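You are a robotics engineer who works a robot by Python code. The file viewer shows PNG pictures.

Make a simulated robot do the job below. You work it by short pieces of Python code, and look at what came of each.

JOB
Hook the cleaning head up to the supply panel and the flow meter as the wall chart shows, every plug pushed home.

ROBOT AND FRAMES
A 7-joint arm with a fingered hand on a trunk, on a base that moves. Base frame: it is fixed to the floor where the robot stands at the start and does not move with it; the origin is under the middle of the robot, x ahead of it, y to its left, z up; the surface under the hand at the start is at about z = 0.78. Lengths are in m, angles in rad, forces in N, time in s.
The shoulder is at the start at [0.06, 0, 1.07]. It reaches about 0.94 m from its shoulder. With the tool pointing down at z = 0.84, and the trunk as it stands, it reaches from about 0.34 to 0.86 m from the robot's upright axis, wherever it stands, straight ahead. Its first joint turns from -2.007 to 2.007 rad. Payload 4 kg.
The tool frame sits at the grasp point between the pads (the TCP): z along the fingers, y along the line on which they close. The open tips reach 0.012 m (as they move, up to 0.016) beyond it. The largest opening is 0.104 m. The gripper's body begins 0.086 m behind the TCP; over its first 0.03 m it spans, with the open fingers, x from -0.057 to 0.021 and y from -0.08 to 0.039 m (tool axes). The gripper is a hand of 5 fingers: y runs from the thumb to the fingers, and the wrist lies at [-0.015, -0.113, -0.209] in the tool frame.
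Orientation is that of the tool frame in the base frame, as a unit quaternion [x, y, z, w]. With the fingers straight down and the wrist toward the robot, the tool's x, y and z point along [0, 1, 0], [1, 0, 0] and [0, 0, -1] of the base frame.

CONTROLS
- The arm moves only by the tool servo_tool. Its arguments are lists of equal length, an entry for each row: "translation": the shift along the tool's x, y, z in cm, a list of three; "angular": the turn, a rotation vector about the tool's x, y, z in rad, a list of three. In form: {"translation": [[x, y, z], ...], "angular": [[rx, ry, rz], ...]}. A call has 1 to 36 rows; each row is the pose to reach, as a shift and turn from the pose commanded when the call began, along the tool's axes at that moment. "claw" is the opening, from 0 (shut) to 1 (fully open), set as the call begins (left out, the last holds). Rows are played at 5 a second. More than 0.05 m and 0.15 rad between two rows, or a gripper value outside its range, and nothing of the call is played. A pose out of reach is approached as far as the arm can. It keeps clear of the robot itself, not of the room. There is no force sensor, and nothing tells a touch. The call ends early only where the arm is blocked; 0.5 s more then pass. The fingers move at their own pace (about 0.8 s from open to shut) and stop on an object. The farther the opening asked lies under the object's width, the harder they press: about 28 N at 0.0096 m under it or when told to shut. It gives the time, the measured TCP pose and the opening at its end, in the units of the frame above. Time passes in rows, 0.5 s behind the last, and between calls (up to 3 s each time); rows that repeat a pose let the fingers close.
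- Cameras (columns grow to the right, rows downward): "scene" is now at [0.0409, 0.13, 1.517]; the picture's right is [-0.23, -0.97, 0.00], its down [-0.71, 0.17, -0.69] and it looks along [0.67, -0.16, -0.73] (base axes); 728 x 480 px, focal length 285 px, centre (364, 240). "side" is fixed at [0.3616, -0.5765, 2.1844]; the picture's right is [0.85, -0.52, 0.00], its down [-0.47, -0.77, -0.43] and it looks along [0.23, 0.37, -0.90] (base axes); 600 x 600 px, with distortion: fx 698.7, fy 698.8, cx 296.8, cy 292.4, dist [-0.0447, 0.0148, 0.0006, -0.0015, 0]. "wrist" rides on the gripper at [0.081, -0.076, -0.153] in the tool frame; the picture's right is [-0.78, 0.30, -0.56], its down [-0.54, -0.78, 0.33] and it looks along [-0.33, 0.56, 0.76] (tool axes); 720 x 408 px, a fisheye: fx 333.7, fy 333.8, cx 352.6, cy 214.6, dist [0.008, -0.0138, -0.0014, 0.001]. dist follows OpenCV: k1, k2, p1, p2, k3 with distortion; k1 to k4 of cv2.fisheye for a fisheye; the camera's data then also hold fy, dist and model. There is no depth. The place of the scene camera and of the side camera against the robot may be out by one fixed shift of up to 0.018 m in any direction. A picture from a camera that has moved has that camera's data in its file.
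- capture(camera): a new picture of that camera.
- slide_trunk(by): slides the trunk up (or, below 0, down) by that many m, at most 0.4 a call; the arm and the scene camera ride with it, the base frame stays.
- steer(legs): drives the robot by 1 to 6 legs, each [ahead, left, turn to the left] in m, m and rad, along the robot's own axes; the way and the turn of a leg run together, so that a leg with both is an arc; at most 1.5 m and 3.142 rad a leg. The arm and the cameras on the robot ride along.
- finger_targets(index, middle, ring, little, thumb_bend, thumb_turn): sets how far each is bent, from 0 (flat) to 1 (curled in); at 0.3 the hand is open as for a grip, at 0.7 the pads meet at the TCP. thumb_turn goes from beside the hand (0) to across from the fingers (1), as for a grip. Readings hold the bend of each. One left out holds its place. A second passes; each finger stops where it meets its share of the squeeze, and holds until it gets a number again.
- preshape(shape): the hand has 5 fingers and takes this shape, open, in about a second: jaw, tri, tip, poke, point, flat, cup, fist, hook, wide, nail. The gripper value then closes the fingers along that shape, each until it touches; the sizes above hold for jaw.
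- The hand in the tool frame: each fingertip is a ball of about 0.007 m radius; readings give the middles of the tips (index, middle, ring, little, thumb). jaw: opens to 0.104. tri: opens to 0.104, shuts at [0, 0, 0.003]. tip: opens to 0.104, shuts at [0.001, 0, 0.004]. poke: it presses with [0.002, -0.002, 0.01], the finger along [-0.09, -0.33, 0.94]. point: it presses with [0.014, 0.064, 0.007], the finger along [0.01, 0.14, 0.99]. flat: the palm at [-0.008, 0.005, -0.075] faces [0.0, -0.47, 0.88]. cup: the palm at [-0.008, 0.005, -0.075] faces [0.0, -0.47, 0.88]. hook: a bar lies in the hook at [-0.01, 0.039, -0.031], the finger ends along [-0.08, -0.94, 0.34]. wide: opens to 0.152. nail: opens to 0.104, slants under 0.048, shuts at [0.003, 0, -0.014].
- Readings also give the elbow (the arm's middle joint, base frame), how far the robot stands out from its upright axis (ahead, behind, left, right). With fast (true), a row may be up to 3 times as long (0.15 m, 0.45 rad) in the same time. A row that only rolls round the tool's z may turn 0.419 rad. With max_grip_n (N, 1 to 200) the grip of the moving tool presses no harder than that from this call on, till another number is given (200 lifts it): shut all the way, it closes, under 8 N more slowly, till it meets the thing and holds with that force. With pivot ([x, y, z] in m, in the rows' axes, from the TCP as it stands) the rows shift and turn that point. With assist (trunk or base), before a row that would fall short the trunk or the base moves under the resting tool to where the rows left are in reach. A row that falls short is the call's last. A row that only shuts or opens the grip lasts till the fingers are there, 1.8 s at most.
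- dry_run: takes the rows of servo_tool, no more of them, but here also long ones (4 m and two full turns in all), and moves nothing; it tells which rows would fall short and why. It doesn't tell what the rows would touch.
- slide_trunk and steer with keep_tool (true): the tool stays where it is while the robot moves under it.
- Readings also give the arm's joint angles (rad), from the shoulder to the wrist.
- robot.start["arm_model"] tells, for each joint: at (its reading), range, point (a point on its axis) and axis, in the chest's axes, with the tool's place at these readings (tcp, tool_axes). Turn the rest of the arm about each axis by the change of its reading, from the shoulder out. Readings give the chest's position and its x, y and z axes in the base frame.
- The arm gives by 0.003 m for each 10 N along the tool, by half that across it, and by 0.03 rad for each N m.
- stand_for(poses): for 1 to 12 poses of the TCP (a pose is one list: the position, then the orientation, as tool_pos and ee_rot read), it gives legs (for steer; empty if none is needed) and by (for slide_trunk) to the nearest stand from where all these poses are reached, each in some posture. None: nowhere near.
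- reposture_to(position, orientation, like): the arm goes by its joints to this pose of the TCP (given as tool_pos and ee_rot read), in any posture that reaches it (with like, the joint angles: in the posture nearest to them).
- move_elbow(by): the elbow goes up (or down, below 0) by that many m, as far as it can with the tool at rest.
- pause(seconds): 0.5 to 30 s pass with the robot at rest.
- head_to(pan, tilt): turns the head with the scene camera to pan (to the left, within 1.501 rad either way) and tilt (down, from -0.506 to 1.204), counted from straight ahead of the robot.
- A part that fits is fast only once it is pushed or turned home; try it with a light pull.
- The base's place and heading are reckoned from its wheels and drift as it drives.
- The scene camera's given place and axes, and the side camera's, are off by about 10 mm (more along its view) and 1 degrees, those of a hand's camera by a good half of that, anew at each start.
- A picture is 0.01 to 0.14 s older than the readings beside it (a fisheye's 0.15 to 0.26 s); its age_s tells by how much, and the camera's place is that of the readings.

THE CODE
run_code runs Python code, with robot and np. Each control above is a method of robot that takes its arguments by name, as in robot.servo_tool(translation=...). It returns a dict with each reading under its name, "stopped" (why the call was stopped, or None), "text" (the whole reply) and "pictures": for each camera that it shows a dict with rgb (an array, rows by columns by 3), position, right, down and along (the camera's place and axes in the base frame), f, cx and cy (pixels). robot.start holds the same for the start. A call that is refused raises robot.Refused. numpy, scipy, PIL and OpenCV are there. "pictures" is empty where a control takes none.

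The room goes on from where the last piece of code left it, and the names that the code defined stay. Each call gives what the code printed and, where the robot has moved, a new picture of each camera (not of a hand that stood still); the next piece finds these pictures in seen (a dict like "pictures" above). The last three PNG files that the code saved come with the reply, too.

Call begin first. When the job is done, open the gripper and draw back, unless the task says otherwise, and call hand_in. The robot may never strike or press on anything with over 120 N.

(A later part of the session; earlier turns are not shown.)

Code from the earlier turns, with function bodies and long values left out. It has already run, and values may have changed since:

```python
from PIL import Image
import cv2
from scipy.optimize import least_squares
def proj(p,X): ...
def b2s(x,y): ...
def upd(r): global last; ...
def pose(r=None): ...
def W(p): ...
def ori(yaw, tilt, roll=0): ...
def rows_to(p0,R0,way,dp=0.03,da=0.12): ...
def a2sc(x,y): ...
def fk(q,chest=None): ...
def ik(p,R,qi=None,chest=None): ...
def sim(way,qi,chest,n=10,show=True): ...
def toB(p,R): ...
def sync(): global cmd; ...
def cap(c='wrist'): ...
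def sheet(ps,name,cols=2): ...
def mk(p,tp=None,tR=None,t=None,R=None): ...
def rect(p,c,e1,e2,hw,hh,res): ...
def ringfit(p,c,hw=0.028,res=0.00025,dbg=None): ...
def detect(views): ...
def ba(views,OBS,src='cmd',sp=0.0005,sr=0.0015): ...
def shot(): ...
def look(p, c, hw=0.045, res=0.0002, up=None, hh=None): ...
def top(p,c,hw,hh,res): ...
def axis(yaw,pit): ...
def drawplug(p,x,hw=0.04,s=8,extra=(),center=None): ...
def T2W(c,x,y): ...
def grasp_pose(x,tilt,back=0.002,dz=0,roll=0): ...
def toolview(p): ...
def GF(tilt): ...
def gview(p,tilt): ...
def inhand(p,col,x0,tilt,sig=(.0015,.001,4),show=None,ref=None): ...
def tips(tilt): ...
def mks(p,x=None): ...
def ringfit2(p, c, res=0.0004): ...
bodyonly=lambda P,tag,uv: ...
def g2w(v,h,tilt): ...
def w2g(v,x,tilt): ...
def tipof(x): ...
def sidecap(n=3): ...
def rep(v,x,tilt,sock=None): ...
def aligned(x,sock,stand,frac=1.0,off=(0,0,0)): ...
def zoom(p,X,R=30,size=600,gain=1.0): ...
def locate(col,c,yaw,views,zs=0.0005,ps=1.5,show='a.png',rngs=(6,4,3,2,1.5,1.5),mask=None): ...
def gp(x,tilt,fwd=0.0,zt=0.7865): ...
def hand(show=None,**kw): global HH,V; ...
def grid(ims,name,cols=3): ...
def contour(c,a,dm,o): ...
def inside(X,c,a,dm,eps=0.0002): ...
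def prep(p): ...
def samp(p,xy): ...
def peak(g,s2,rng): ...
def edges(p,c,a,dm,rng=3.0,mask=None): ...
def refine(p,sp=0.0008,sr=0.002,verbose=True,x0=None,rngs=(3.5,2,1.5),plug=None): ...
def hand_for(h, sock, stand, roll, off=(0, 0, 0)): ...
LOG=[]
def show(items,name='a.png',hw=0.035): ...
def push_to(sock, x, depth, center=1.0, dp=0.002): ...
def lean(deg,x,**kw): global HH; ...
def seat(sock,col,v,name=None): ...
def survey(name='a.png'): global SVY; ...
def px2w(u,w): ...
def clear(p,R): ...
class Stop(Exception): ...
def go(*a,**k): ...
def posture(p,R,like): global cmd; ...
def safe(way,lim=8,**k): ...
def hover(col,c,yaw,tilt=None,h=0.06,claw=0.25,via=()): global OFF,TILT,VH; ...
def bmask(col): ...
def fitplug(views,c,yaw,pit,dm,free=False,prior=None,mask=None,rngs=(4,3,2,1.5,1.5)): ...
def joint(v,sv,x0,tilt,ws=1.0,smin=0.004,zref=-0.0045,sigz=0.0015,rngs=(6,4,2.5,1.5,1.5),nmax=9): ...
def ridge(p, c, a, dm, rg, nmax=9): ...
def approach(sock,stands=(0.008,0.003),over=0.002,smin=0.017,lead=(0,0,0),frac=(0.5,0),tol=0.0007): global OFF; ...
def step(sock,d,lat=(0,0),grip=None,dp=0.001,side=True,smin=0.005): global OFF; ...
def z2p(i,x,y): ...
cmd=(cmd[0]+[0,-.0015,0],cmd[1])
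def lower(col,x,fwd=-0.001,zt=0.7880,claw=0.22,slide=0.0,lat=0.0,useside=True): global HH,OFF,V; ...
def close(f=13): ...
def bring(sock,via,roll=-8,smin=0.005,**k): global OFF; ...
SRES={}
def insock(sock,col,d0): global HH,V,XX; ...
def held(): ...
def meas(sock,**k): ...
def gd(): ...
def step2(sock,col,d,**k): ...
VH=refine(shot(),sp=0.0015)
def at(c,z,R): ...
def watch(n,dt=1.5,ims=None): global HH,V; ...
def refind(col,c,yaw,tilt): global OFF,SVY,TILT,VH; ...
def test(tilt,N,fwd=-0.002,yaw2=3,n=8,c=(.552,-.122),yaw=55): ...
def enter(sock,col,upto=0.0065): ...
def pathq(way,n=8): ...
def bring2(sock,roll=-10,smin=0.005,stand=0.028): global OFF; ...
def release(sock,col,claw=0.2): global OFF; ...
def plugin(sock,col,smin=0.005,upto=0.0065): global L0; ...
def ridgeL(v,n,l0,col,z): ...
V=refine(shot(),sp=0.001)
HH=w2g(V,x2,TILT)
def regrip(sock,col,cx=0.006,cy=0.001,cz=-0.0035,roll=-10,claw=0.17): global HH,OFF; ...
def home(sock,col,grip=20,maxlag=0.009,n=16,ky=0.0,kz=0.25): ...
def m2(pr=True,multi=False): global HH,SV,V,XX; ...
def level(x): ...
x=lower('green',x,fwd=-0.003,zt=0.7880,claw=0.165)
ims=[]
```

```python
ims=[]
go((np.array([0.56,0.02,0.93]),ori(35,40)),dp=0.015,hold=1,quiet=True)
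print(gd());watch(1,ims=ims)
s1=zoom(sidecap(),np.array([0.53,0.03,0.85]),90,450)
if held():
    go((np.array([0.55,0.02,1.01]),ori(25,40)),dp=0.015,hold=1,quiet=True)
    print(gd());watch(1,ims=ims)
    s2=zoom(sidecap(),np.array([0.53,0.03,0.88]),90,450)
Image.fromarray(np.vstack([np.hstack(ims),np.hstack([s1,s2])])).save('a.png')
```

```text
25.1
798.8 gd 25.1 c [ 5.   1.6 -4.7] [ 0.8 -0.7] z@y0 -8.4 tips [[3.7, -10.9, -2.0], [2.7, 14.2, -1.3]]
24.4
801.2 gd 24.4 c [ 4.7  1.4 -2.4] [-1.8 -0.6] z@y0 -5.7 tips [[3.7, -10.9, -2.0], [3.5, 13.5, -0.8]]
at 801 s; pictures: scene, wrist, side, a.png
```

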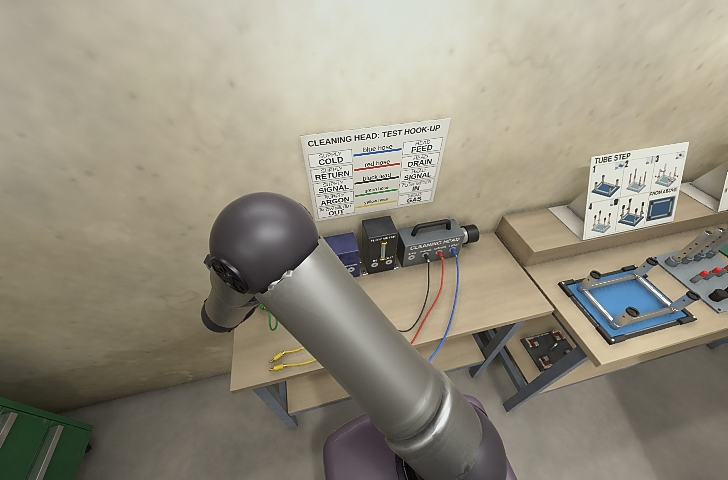

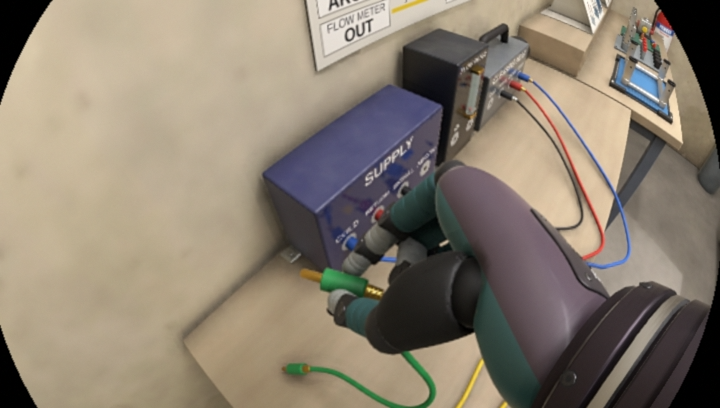

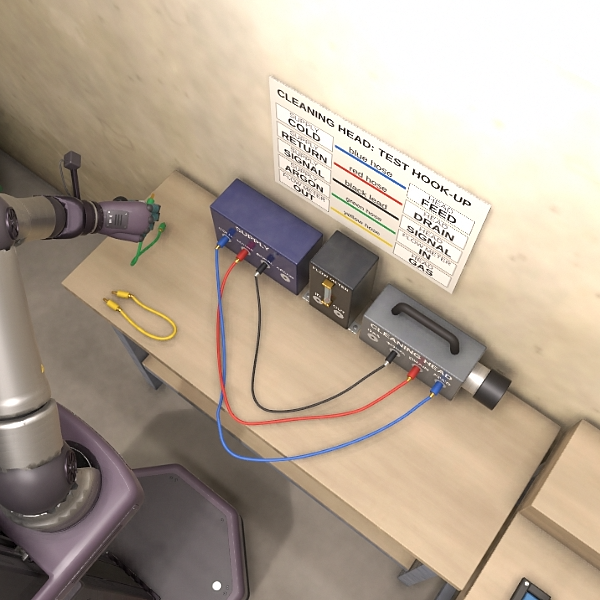

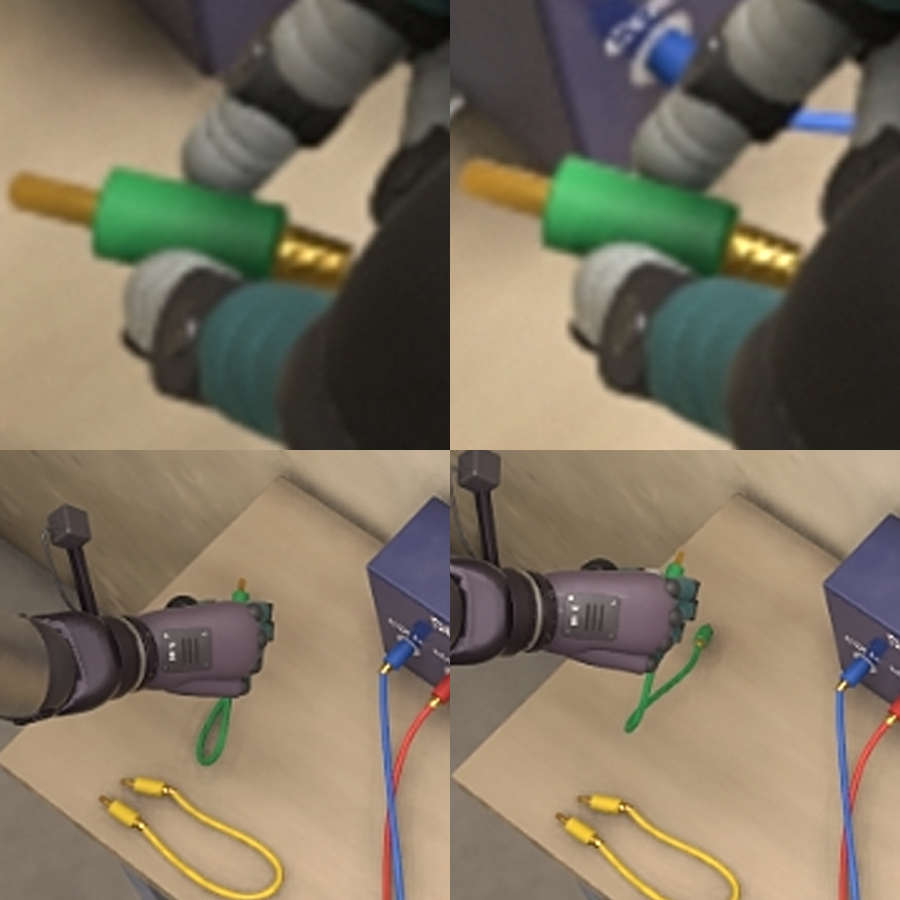

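```python
ims=[]
print(pathq([(np.array([0.54,0.01,1.10]),ori(15,40)),(np.array([0.53,-0.28,1.10]),ori(0,40,-10))]))
go((np.array([0.54,0.01,1.10]),ori(15,40)),dp=0.015,hold=1,quiet=True)
print(gd());watch(1,ims=ims)
s1=zoom(sidecap(),np.array([0.53,0.02,0.93]),110,450)
Image.fromarray(np.hstack(ims+[s1])).save('a.png')
```

```text
q [-0.84  0.63  0.    1.69  2.02 -1.06 -0.04] err 0.0
  q [-0.37  0.45 -0.01  2.11  1.66 -0.99  0.13] err 0.0
  min|q6| 0.88 maxstep 0.08
None
23.5
804.0 gd 23.7 c [ 4.3  2.2 -1.8] [0.  1.3] z@y0 -6.9 tips [[3.7, -10.9, -2.0], [2.5, 12.8, -1.3]]
at 805 s; pictures: scene, wrist, side, a.png
```

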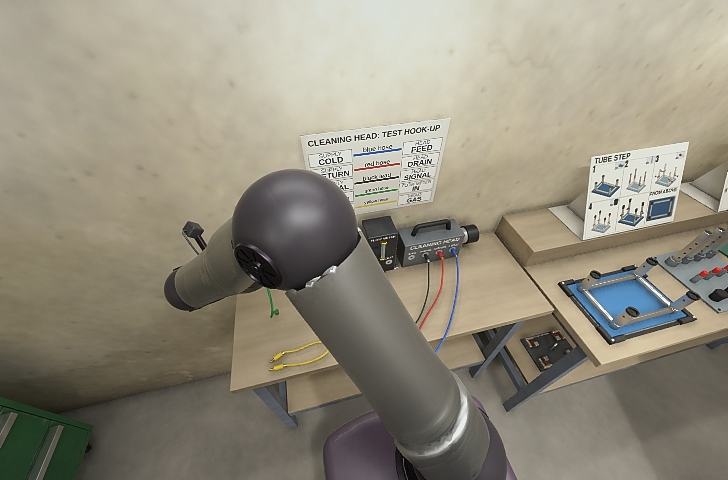

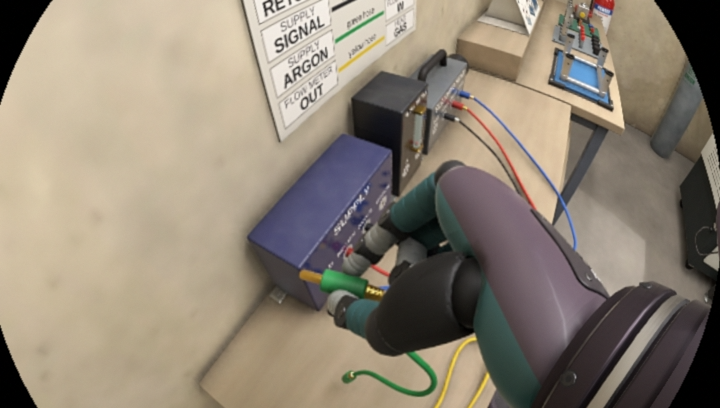

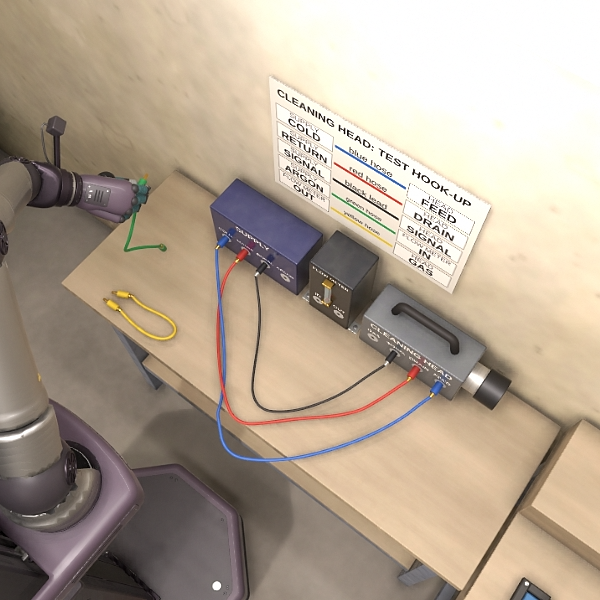

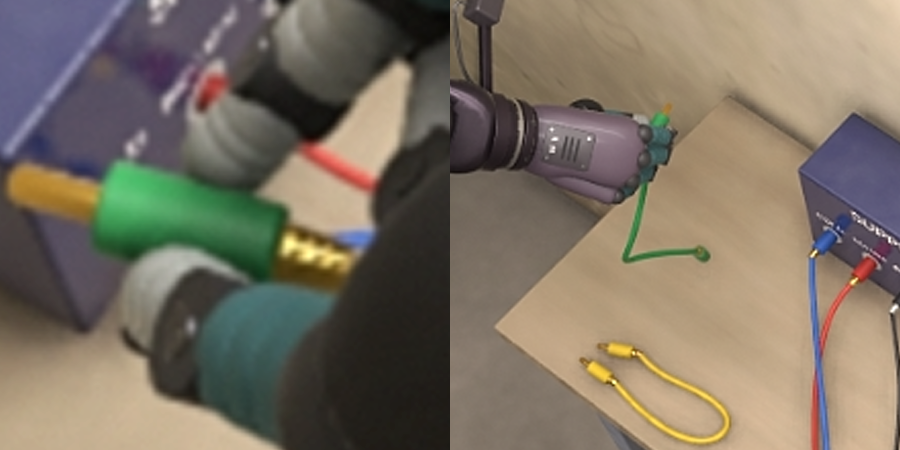

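```python
def tri2(obs,x0=(0.53,-0.1,0.85)):
    r=least_squares(lambda X:np.concatenate([proj(v,X)[0]-np.array(u) for v,u in obs]),x0);return r.x.round(4),np.abs(r.fun).max().round(1)
S=sidecap()
print(tri2([(V,(348,378)),(S,(163,247))]))
print(tri2([(V,(433,385)),(S,(126,248))]))
```

```text
(array([0.5582, 0.0349, 0.8153]), np.float64(0.2))
(array([0.4638, 0.0159, 0.963 ]), np.float64(0.6))
at 805 s; pictures: none, as the robot has not moved
```

```python
ims=[]
way=[(np.array([0.535,0.01,1.175]),ori(10,40)),(np.array([0.535,-0.32,1.175]),ori(0,40,-5))]
pathq(way)
safe(way[:1],dp=0.015,hold=2,quiet=True);print(gd())
if held():
    safe(way[1:],dp=0.018,hold=3,quiet=True)
    print(gd())
    V=mk(cap())
    S=sidecap()
    Image.fromarray(np.hstack([zoom(V,V['ep']+[0,0,-.003],55,450,gain=1.2),zoom(S,np.array([0.53,-0.32,0.95]),110,450)])).save('a.png')
```

```text
q [-0.86  0.52  0.    1.59  2.14 -1.23 -0.19] err 0.0
  q [-0.22  0.21 -0.01  2.08  1.8  -0.86 -0.19] err 0.0
  min|q6| 0.86 maxstep 0.11
23.7
23.7
Traceback (most recent call last):
  File "code146", line 10, in <module>
    Image.fromarray(np.hstack([zoom(V,V['ep']+[0,0,-.003],55,450,gain=1.2),zoom(S,np.array([0.53,-0.32,0.95]),110,450)])).save('a.png')
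                                      ~^^^^^^
KeyError: 'ep'
at 813 s; pictures: scene, wrist, side
```

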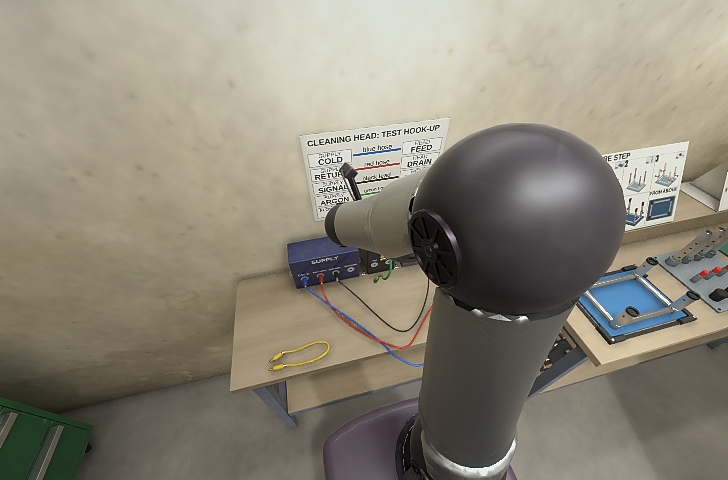

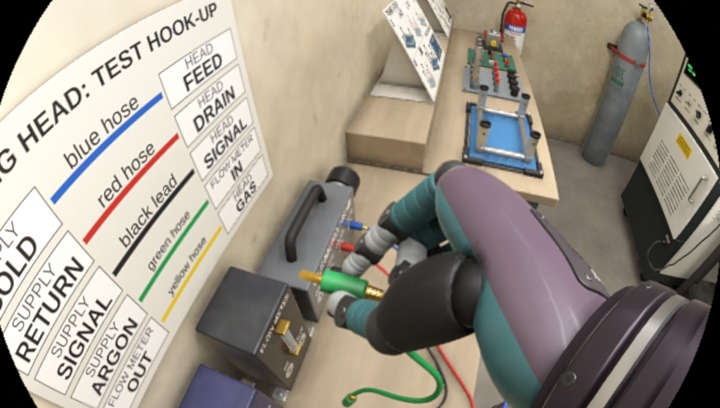

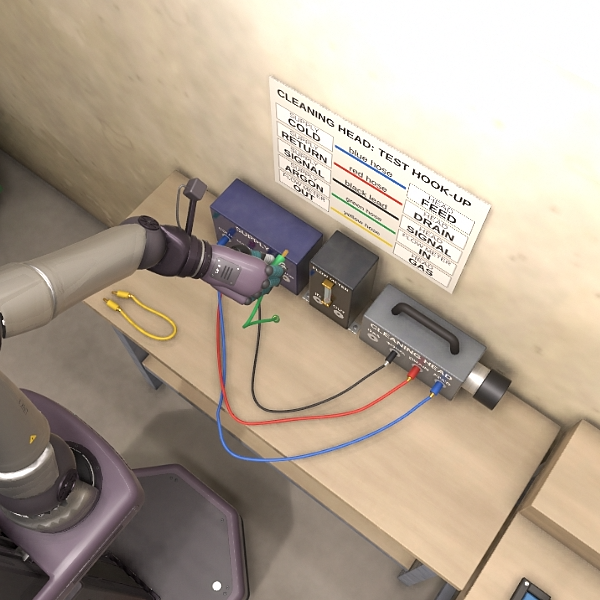

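```python
print(tri2([(V,(349,401)),(S,(275,319))]), tri2([(V,(438,385)),(S,(246,325))]))
g,_=tri2([(V,(349,401)),(S,(275,319))])
dz=g[2]-0.0275-0.7802
tgt=np.array([0.56,-0.325]);sh=tgt-g[:2];print(sh,dz)
p=cmd[0]+np.r_[sh,-(dz-0.004)]
safe((p,None),dp=0.015,hold=2,quiet=True)
print(cmd[0],gd())
V=refine(shot(),verbose=False,sp=.0005);S=sidecap()
Image.fromarray(np.hstack([zoom(V,V['ep']+[0,0,-.003],55,450,gain=1.2),zoom(S,np.array([0.53,-0.32,0.9]),90,450)])).save('a.png')
```

```text
(array([ 0.547 , -0.2968,  0.8904]), np.float64(0.1)) (array([ 0.4582, -0.3082,  1.0409]), np.float64(0.7))
[ 0.013  -0.0282] 0.0827
[ 0.548  -0.3482  1.0963] 23.7
at 816 s; pictures: scene, wrist, side, a.png
```

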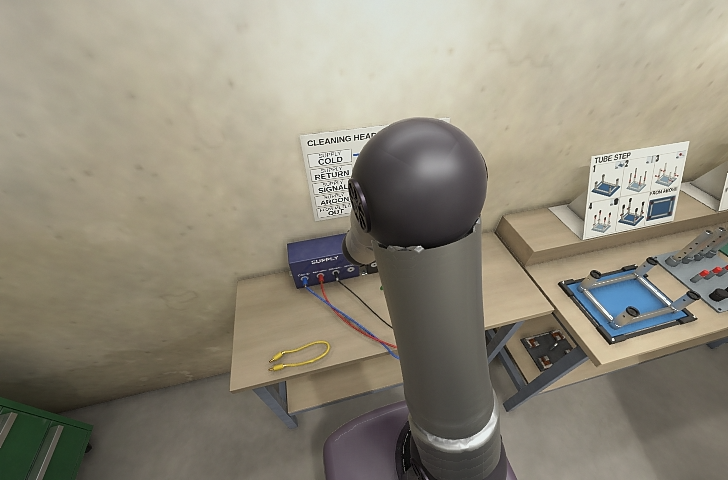

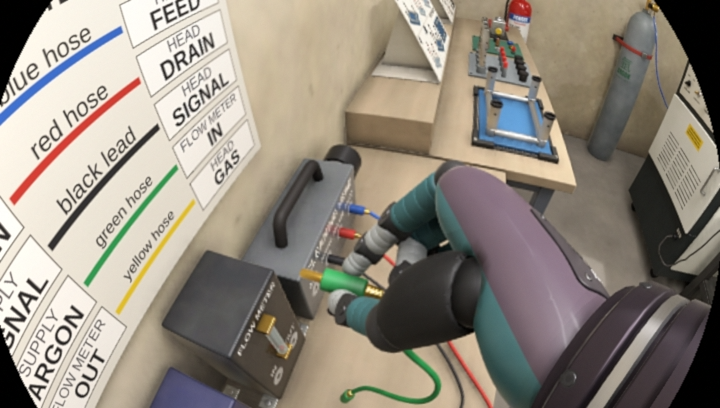

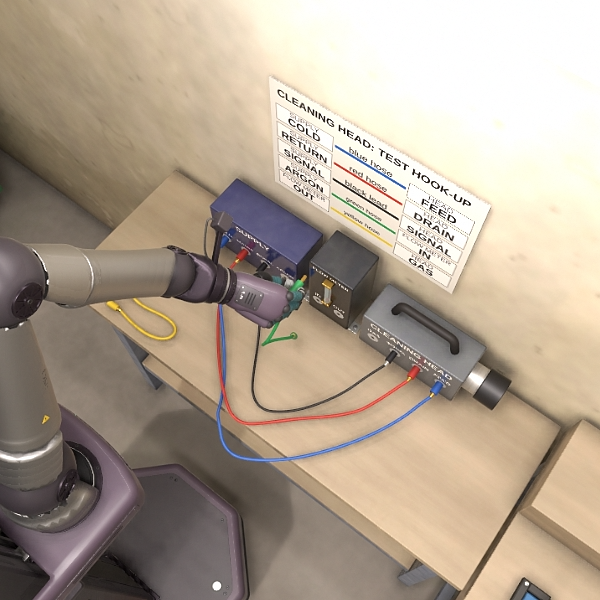

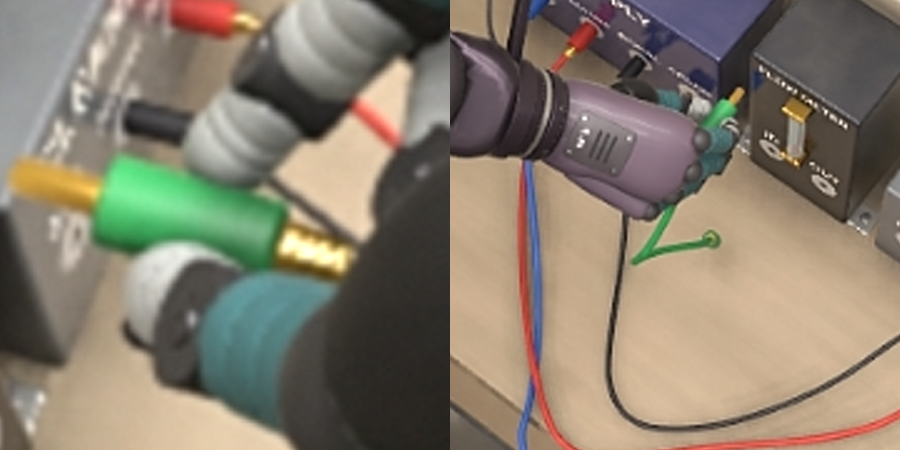

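```python
ims=[]
for p in [(0.545,-0.325,1.0),(0.545,-0.27,0.92)]:
    safe((np.array(p),ori(0,40,-8)),dp=0.012,hold=1,quiet=True);print(gd())
    V=refine(shot(),verbose=False,sp=.0005);S=sidecap()
    ims.append(np.vstack([cv2.resize(V['rgb'],(600,340)),zoom(S,np.array([0.53,-0.31,0.83]),80,600)]))
    if not held(): break
Image.fromarray(np.hstack(ims)).save('a.png')
```

```text
25.2
25.2
at 823 s; pictures: scene, wrist, side, a.png
```

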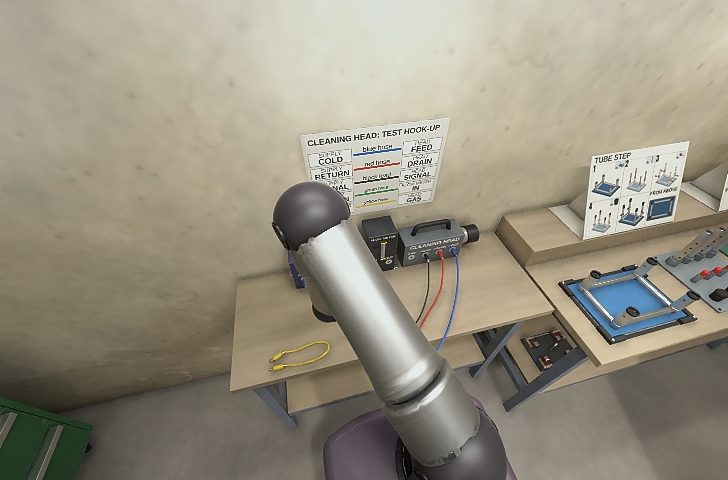

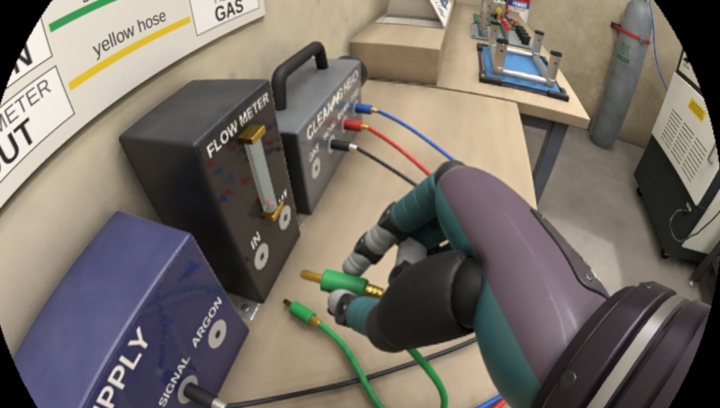

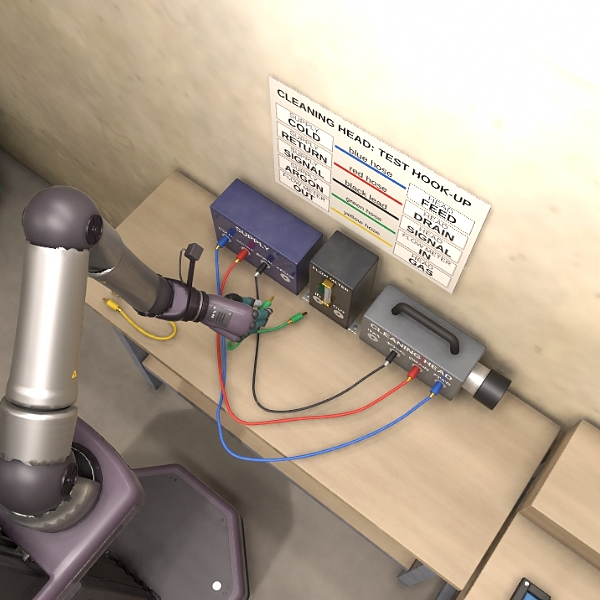

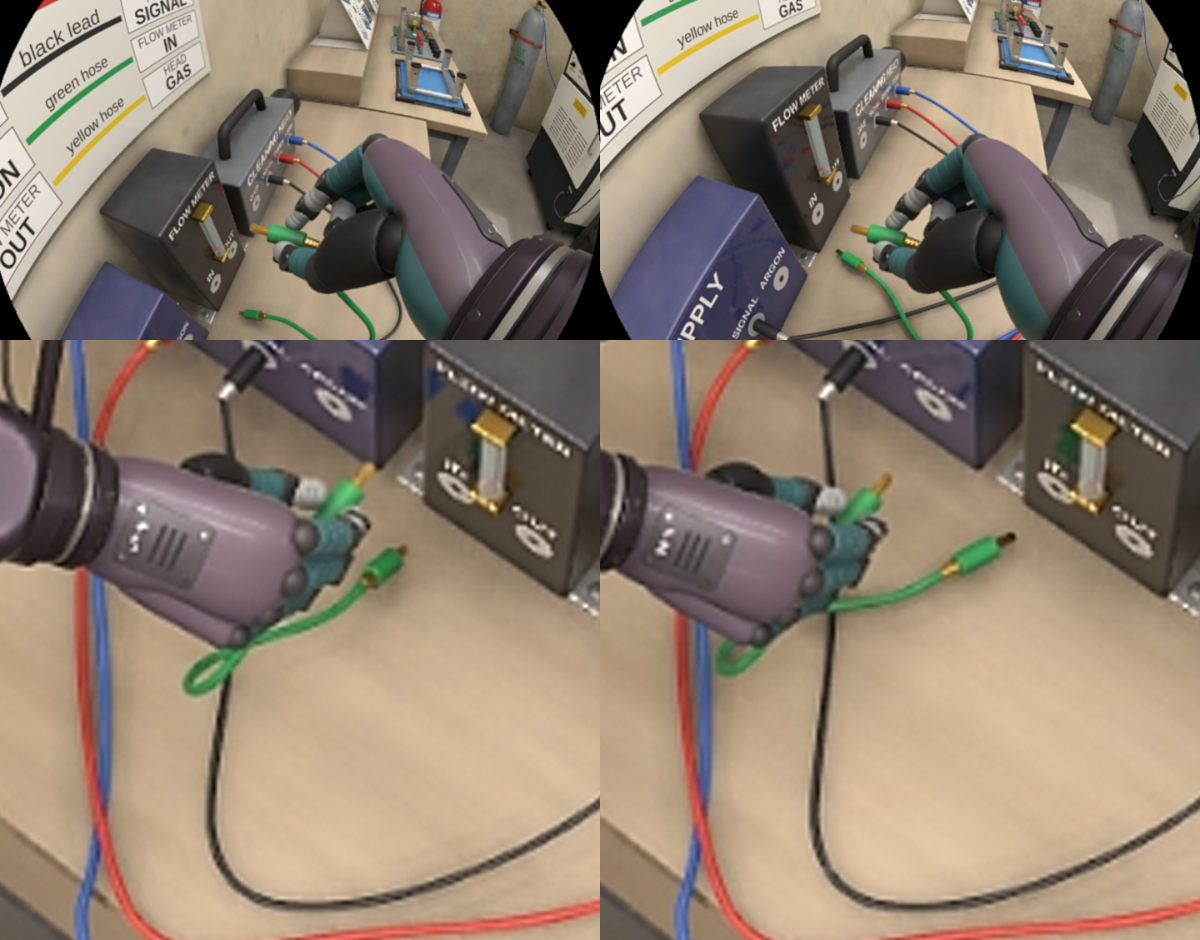

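```python
print(tri2([(V,(302,314)),(S,(297,318))]))
safe((np.array([0.565,-0.237,0.87]),ori(0,40,-10)),dp=0.012,hold=1,quiet=True);print(gd())
OFF=np.zeros(6)
ims=[]
watch(1,ims=ims)
S=sidecap()
Image.fromarray(np.hstack(ims+[zoom(S,np.array([0.53,-0.29,0.83]),80,450)])).save('a.png')
```

```text
(array([ 0.6117, -0.3021,  0.784 ]), np.float64(0.4))
25.2
825.4 gd 24.4 c [ 4.1  2.3 -1.5] [3.2 6.2] z@y0 -6.8 tips [[3.1, -12.4, -2.5], [2.9, 12.0, -1.4]]
at 827 s; pictures: scene, wrist, side, a.png
```

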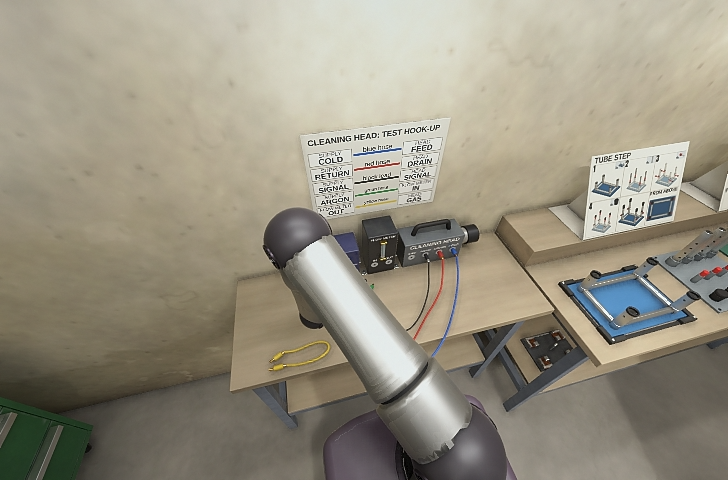

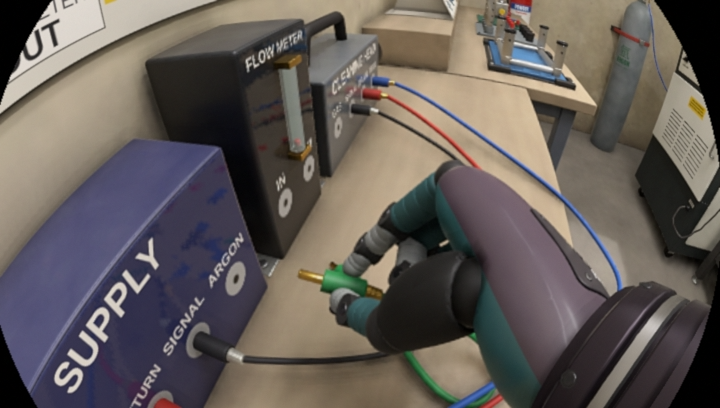

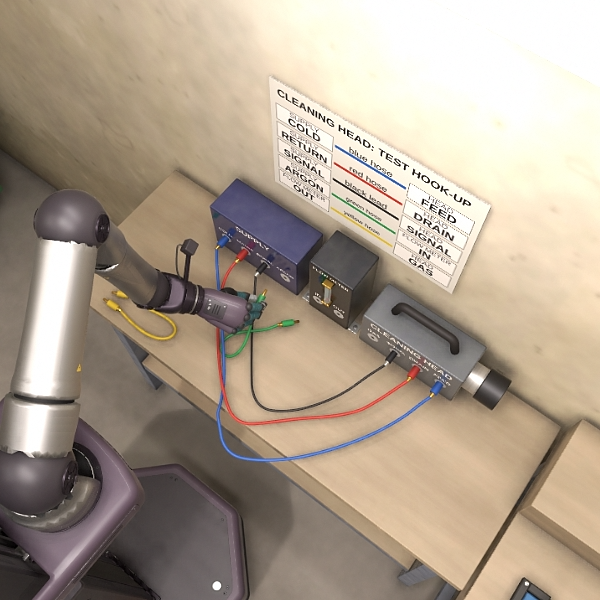

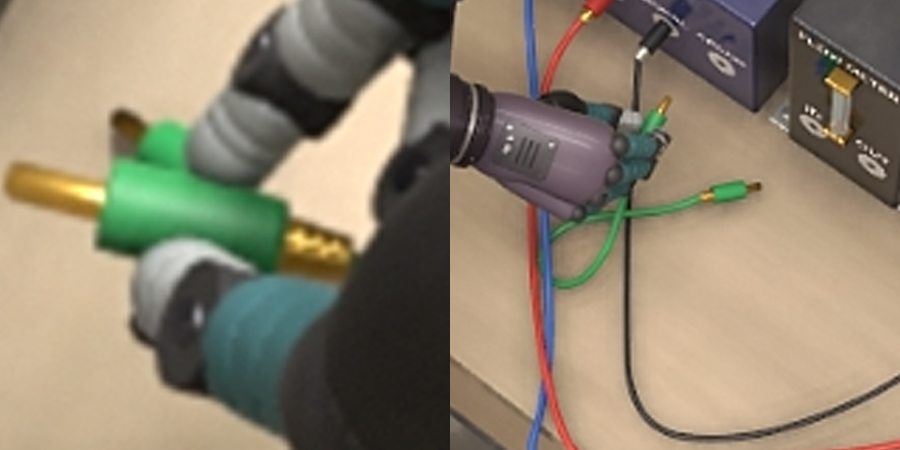

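```python
HH[1]=0.0;HH[2]=-0.0035;HH[3]=1.5;HH[4]=2
print('ARGON' in SRES, SRES)
x=m2()
x=bring2('ARGON',roll=-10)
```

```text
True {'COLD': array([ 0.1883, -0.1502]), 'RETURN': array([ 0.242 , -0.0796]), 'SSIG': array([ 0.2749, -0.0211]), 'ARGON': array([ 0.1942, -0.013 ]), 'IN': array([ 0.0662, -0.0243]), 'OUT': array([ 0.0023, -0.03  ]), 'GAS': array([ 0.0066, -0.044 ]), 'HSIG': array([-0.0746, -0.0302]), 'DRAIN': array([-0.0455, -0.0061]), 'FEED': array([-0.061 , -0.0276])}
c(grip) [ 2.1 -1.7 -3.6] yaw,pit(grip) [18.8 14.8] | W yaw,pit [20.6 11.5]
at [ 0.5983 -0.2342  0.8399] err mm [-1.3 -0.1  0.7] deg [-0.    0.23 -0.19] gap 0.0002 q [-0.349, 1.323, 0.094, 1.274, 2.016, -1.239, 0.054]
tips [[4.1, -2.9, -1.6], [1.9, 6.2, -2.2]] gap 0.0002 [0.7, 1.0, 1.0, 1.0, 0.7, 1.0]
Traceback (most recent call last):
  File "code150", line 4, in <module>
    x=bring2('ARGON',roll=-10)
  File "code114", line 8, in bring2
    x=meas(sock,smin=smin,sp=0.0015);OFF=V['off'].copy()
  File "code77", line 5, in meas
    if not held(): raise Stop('plug not in hand')
                   ^^^^^^^^^^^^^^^^^^^^^^^^^^^^^^
Stop: plug not in hand
at 832 s; pictures: scene, wrist, side
```

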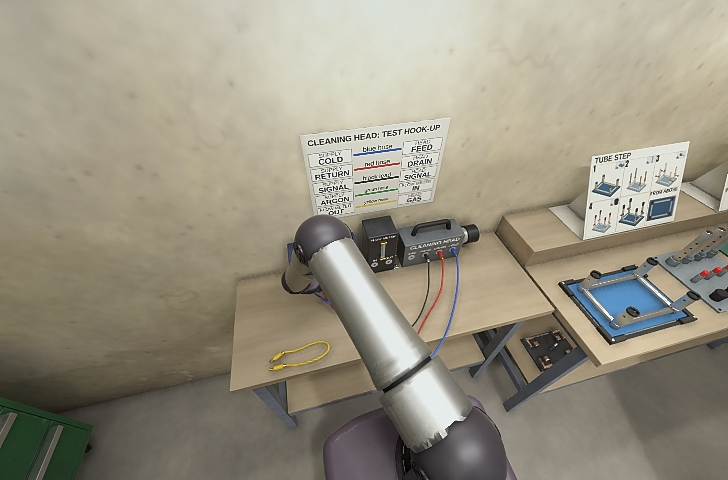

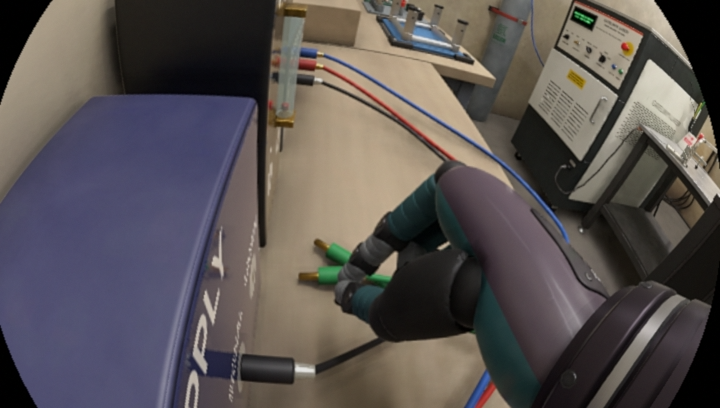

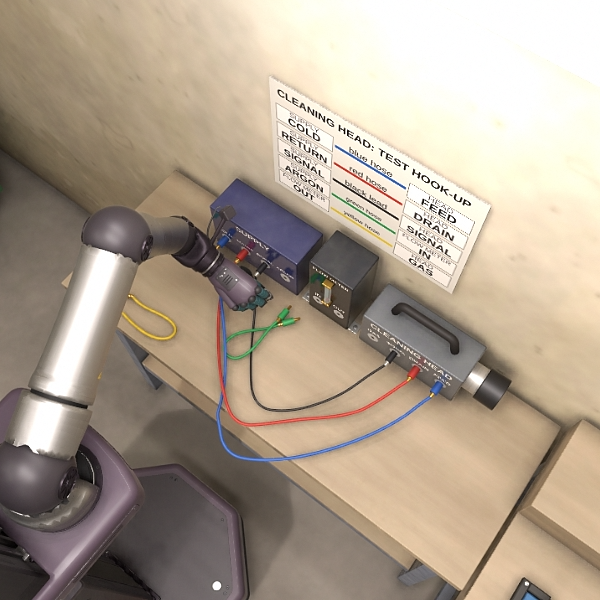

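```python
_,v,s,xx,t=LOG[-1]
a=np.hstack([zoom(v,v['ep']+[0,0,-.003],55,450,gain=1.2),zoom(s,v['ep'],30,450),cv2.resize(drawplug(v,xx,hw=.04),(450,450))])
Image.fromarray(a).save('a.png')
print(t,v['rgb'].shape, np.array(v.get('fingertips',0)))
safe([(cmd[0]+[-0.03,0,0.05],None)],claw=0.2,max_grip_n=200,dp=0.02,quiet=True)
safe([(np.array([.50,-.35,.97]),ori(20,40)),(np.array([.48,-.50,.97]),ori(55,40))],dp=0.04,hold=1)
survey('c.png')
```

```text
825.4 (408, 720, 3) 0
at [ 0.477  -0.4999  0.9698] err mm [-3.   0.1 -0.2] deg [ 0.37 -0.   -0.08] gap 0.022 q [0.752, 0.806, -0.14, 1.974, -1.25, -0.84, 1.44]
at 837 s; pictures: scene, wrist, side, a.png, c.png
```

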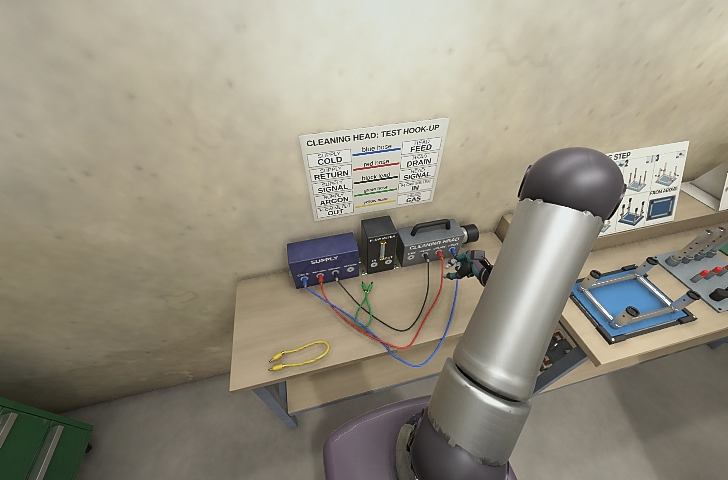

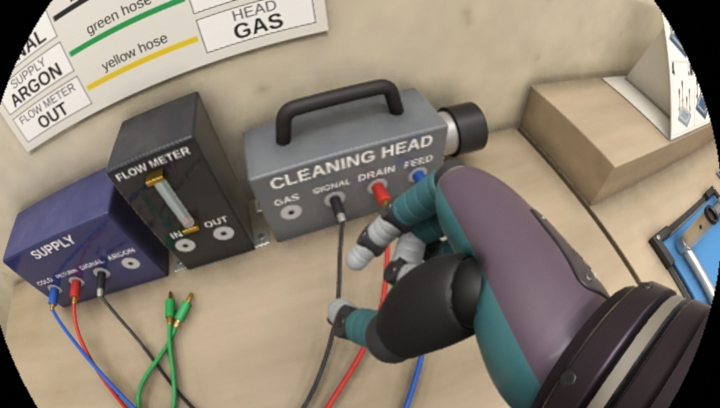

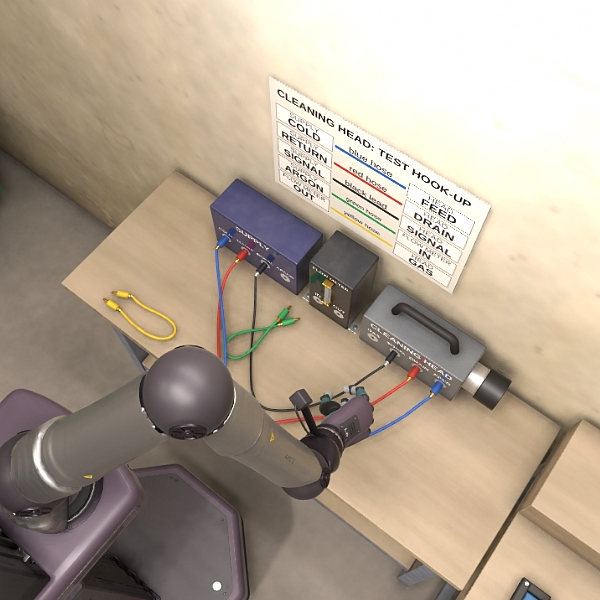

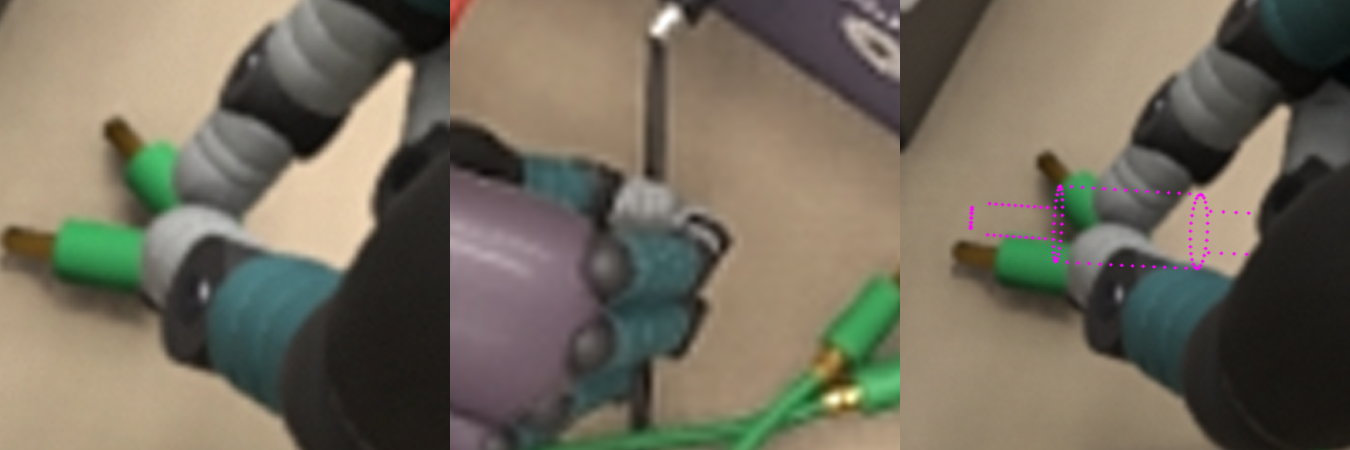

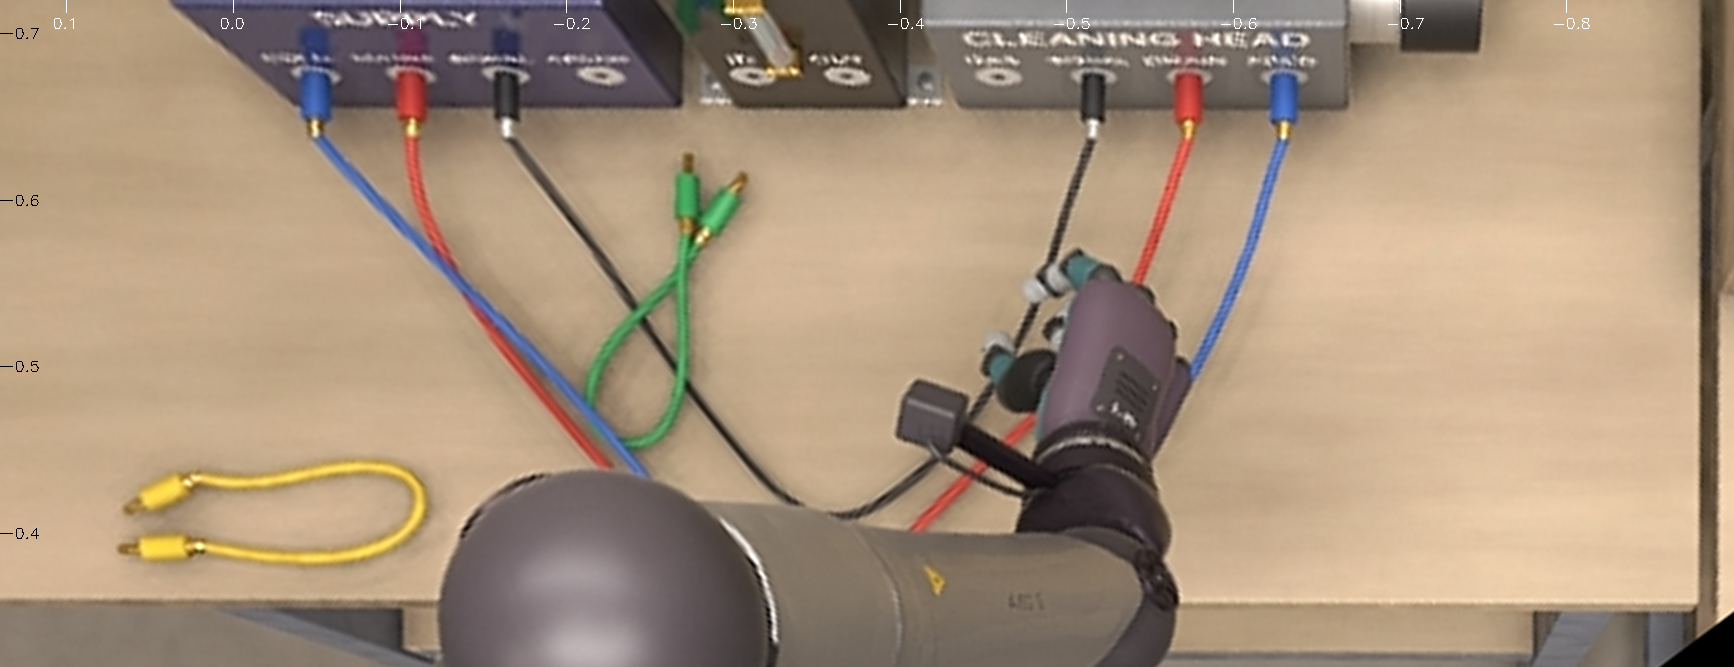

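```python
x=hover('green',(0.603,-0.272),0,tilt=40,via=[(np.array([.50,-.35,.95]),ori(20,40))],claw=0.2)
print(x)
xg2=locate('green',(0.593,-0.292),-38,[VH,SVY],zs=.001,ps=3,rngs=(5,3,2,1.5,1.5),mask=lambda P,t,uv:t!='fs')
print(xg2)
Image.fromarray(np.hstack([top(VH,(0.58,-0.28,.788),.07,.07,.00025),cv2.resize(drawplug(VH,x,hw=.04),(560,560))])).save('a.png')
```

```text
clear [136.  89. 121.  94.  98. 172.  80.  71.] [ 81.  29.  62.  39.  38. 112.  20.  11.]
at [ 0.5726 -0.2728  0.8506] err mm [-3.1 -0.3  1.4] deg [-0.01  0.29 -0.25] gap 0.022 q [-0.255, 1.148, 0.03, 1.813, 1.271, -0.867, 0.717]
refine ['SSIG', 'ARGON', 'IN', 'OUT', 'GAS', 'HSIG', 'DRAIN'] [-2.4 -0.5  0.9  1.8 -0.1 -4.3] med 0.13
plug [ 0.6001 -0.2731  0.7896  0.589  -7.4465] res 0.16 106
[ 0.6001 -0.2731  0.7896  0.589  -7.4465  0.025   0.0066  0.015   0.0027  0.01    0.0037]
plug [  0.5928  -0.2922   0.7873 -34.2377  -0.9897] res 0.2 128
[  0.5928  -0.2922   0.7873 -34.2377  -0.9897   0.025    0.0066   0.015    0.0027   0.01     0.0037]
Traceback (most recent call last):
  File "code152", line 5, in <module>
    Image.fromarray(np.hstack([top(VH,(0.58,-0.28,.788),.07,.07,.00025),cv2.resize(drawplug(VH,x,hw=.04),(560,560))])).save('a.png')
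                    ~~~~~~~~~^^^^^^^^^^^^^^^^^^^^^^^^^^^^^^^^^^^^^^^^^^^^^^^^^^^^^^^^^^^^^^^^^^^^^^^^^^^^^^^^^^^^^^^^
ValueError: all the input array dimensions except for the concatenation axis must match exactly, but along dimension 0, the array at index 0 has size 561 and the array at index 1 has size 560
at 841 s; pictures: scene, wrist, side, a.png
```

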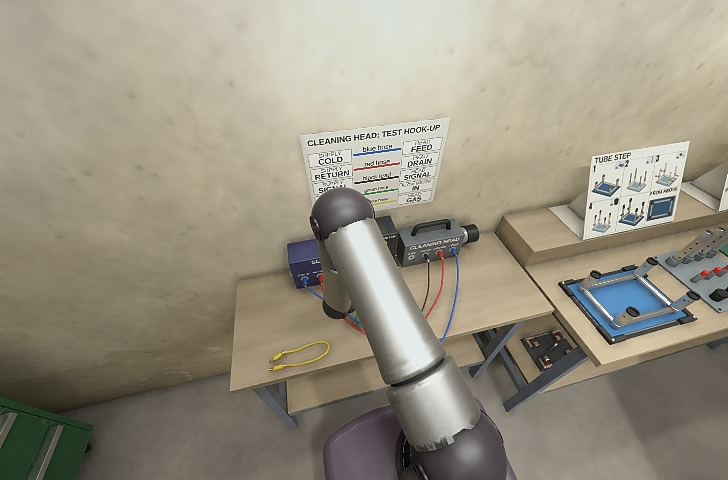

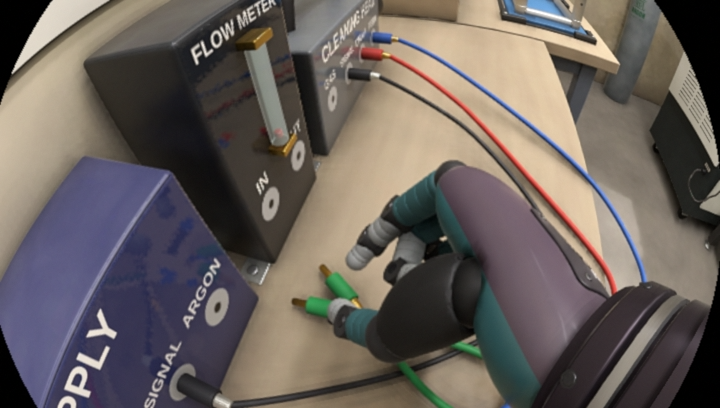

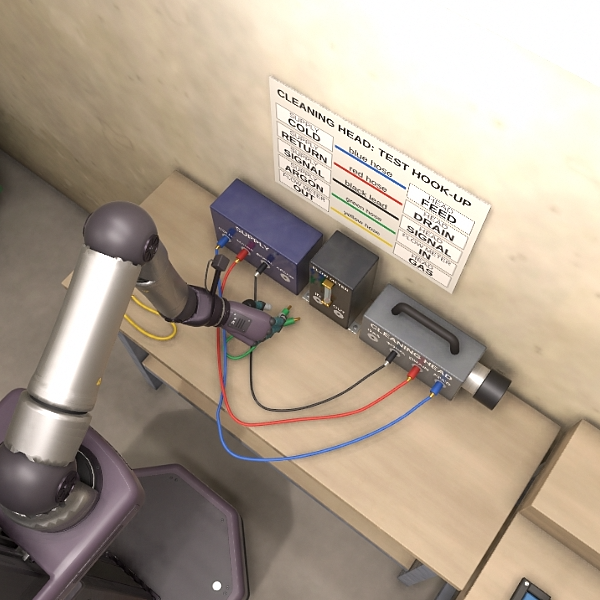

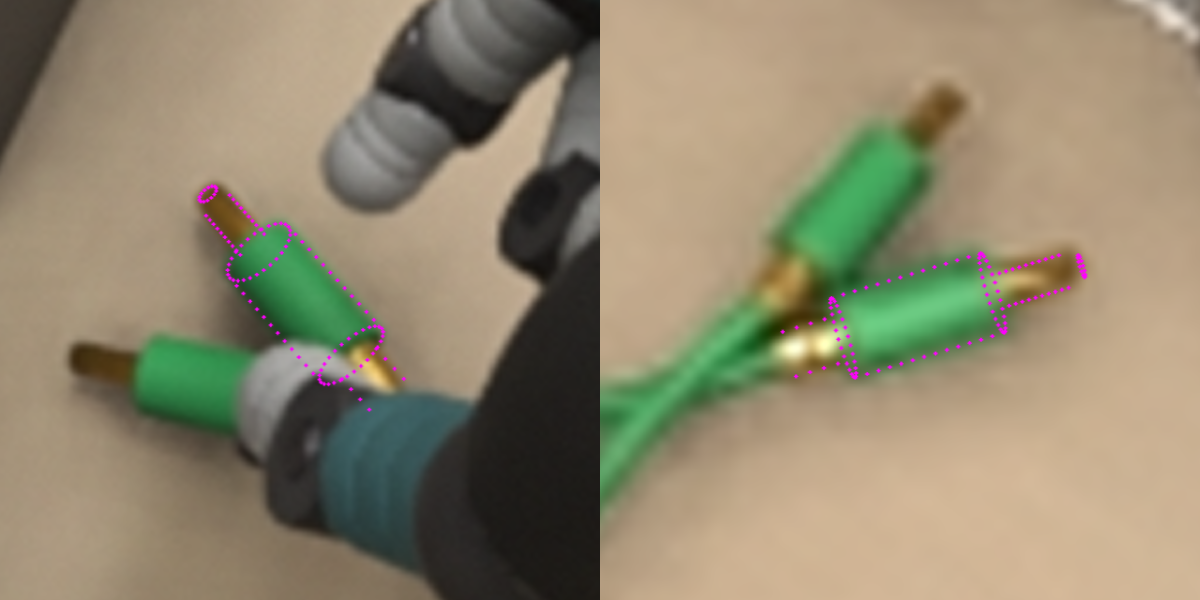

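```python
x=lower('green',x,fwd=0.001,zt=0.7885,claw=0.17,slide=0.013)
Image.fromarray(np.hstack([zoom(V,V['ep']+[0,0,-.003],70,600,gain=1.2),zoom(sidecap(),V['ep'],35,600)])).save('a.png')
```

```text
refine ['SSIG', 'ARGON', 'IN', 'OUT', 'GAS', 'HSIG', 'DRAIN'] [-1.4 -0.6  0.9 -1.4 -1.2 -5.9] med 0.13
tips [[2.7, -14.9, -3.7], [1.5, 17.3, -2.1]] gap 0.0189 [0.63, 0.93, 0.95, 0.96, 0.63, 1.0]
plug [ 0.6001 -0.2735  0.7896  1.8803 -7.1254] res 0.2 114
at [ 0.5998 -0.273   0.7907] err mm [-0.5  0.5  0.4] deg [-0.08 -0.22 -0.13] gap 0.0166 q [-0.243, 1.328, 0.012, 1.635, 1.203, -0.852, 0.738]
refine ['SSIG', 'ARGON', 'IN', 'OUT', 'GAS', 'HSIG', 'DRAIN'] [-0.2 -0.7  2.1 -1.7 -2.5 -2.7] med 0.13
tips [[1.5, -16.5, -3.2], [2.2, 17.4, -1.8]] gap 0.0154 [0.62, 0.93, 0.95, 0.96, 0.64, 1.0]
plug [ 0.5996 -0.2733  0.7868 -3.7419  0.177 ] res 0.47 40
in grip frame [-0.6  0.9 -5.6] [-5.5  0. ] tcp [ 0.6002 -0.2742  0.7924]
at 847 s; pictures: scene, wrist, side, a.png
```

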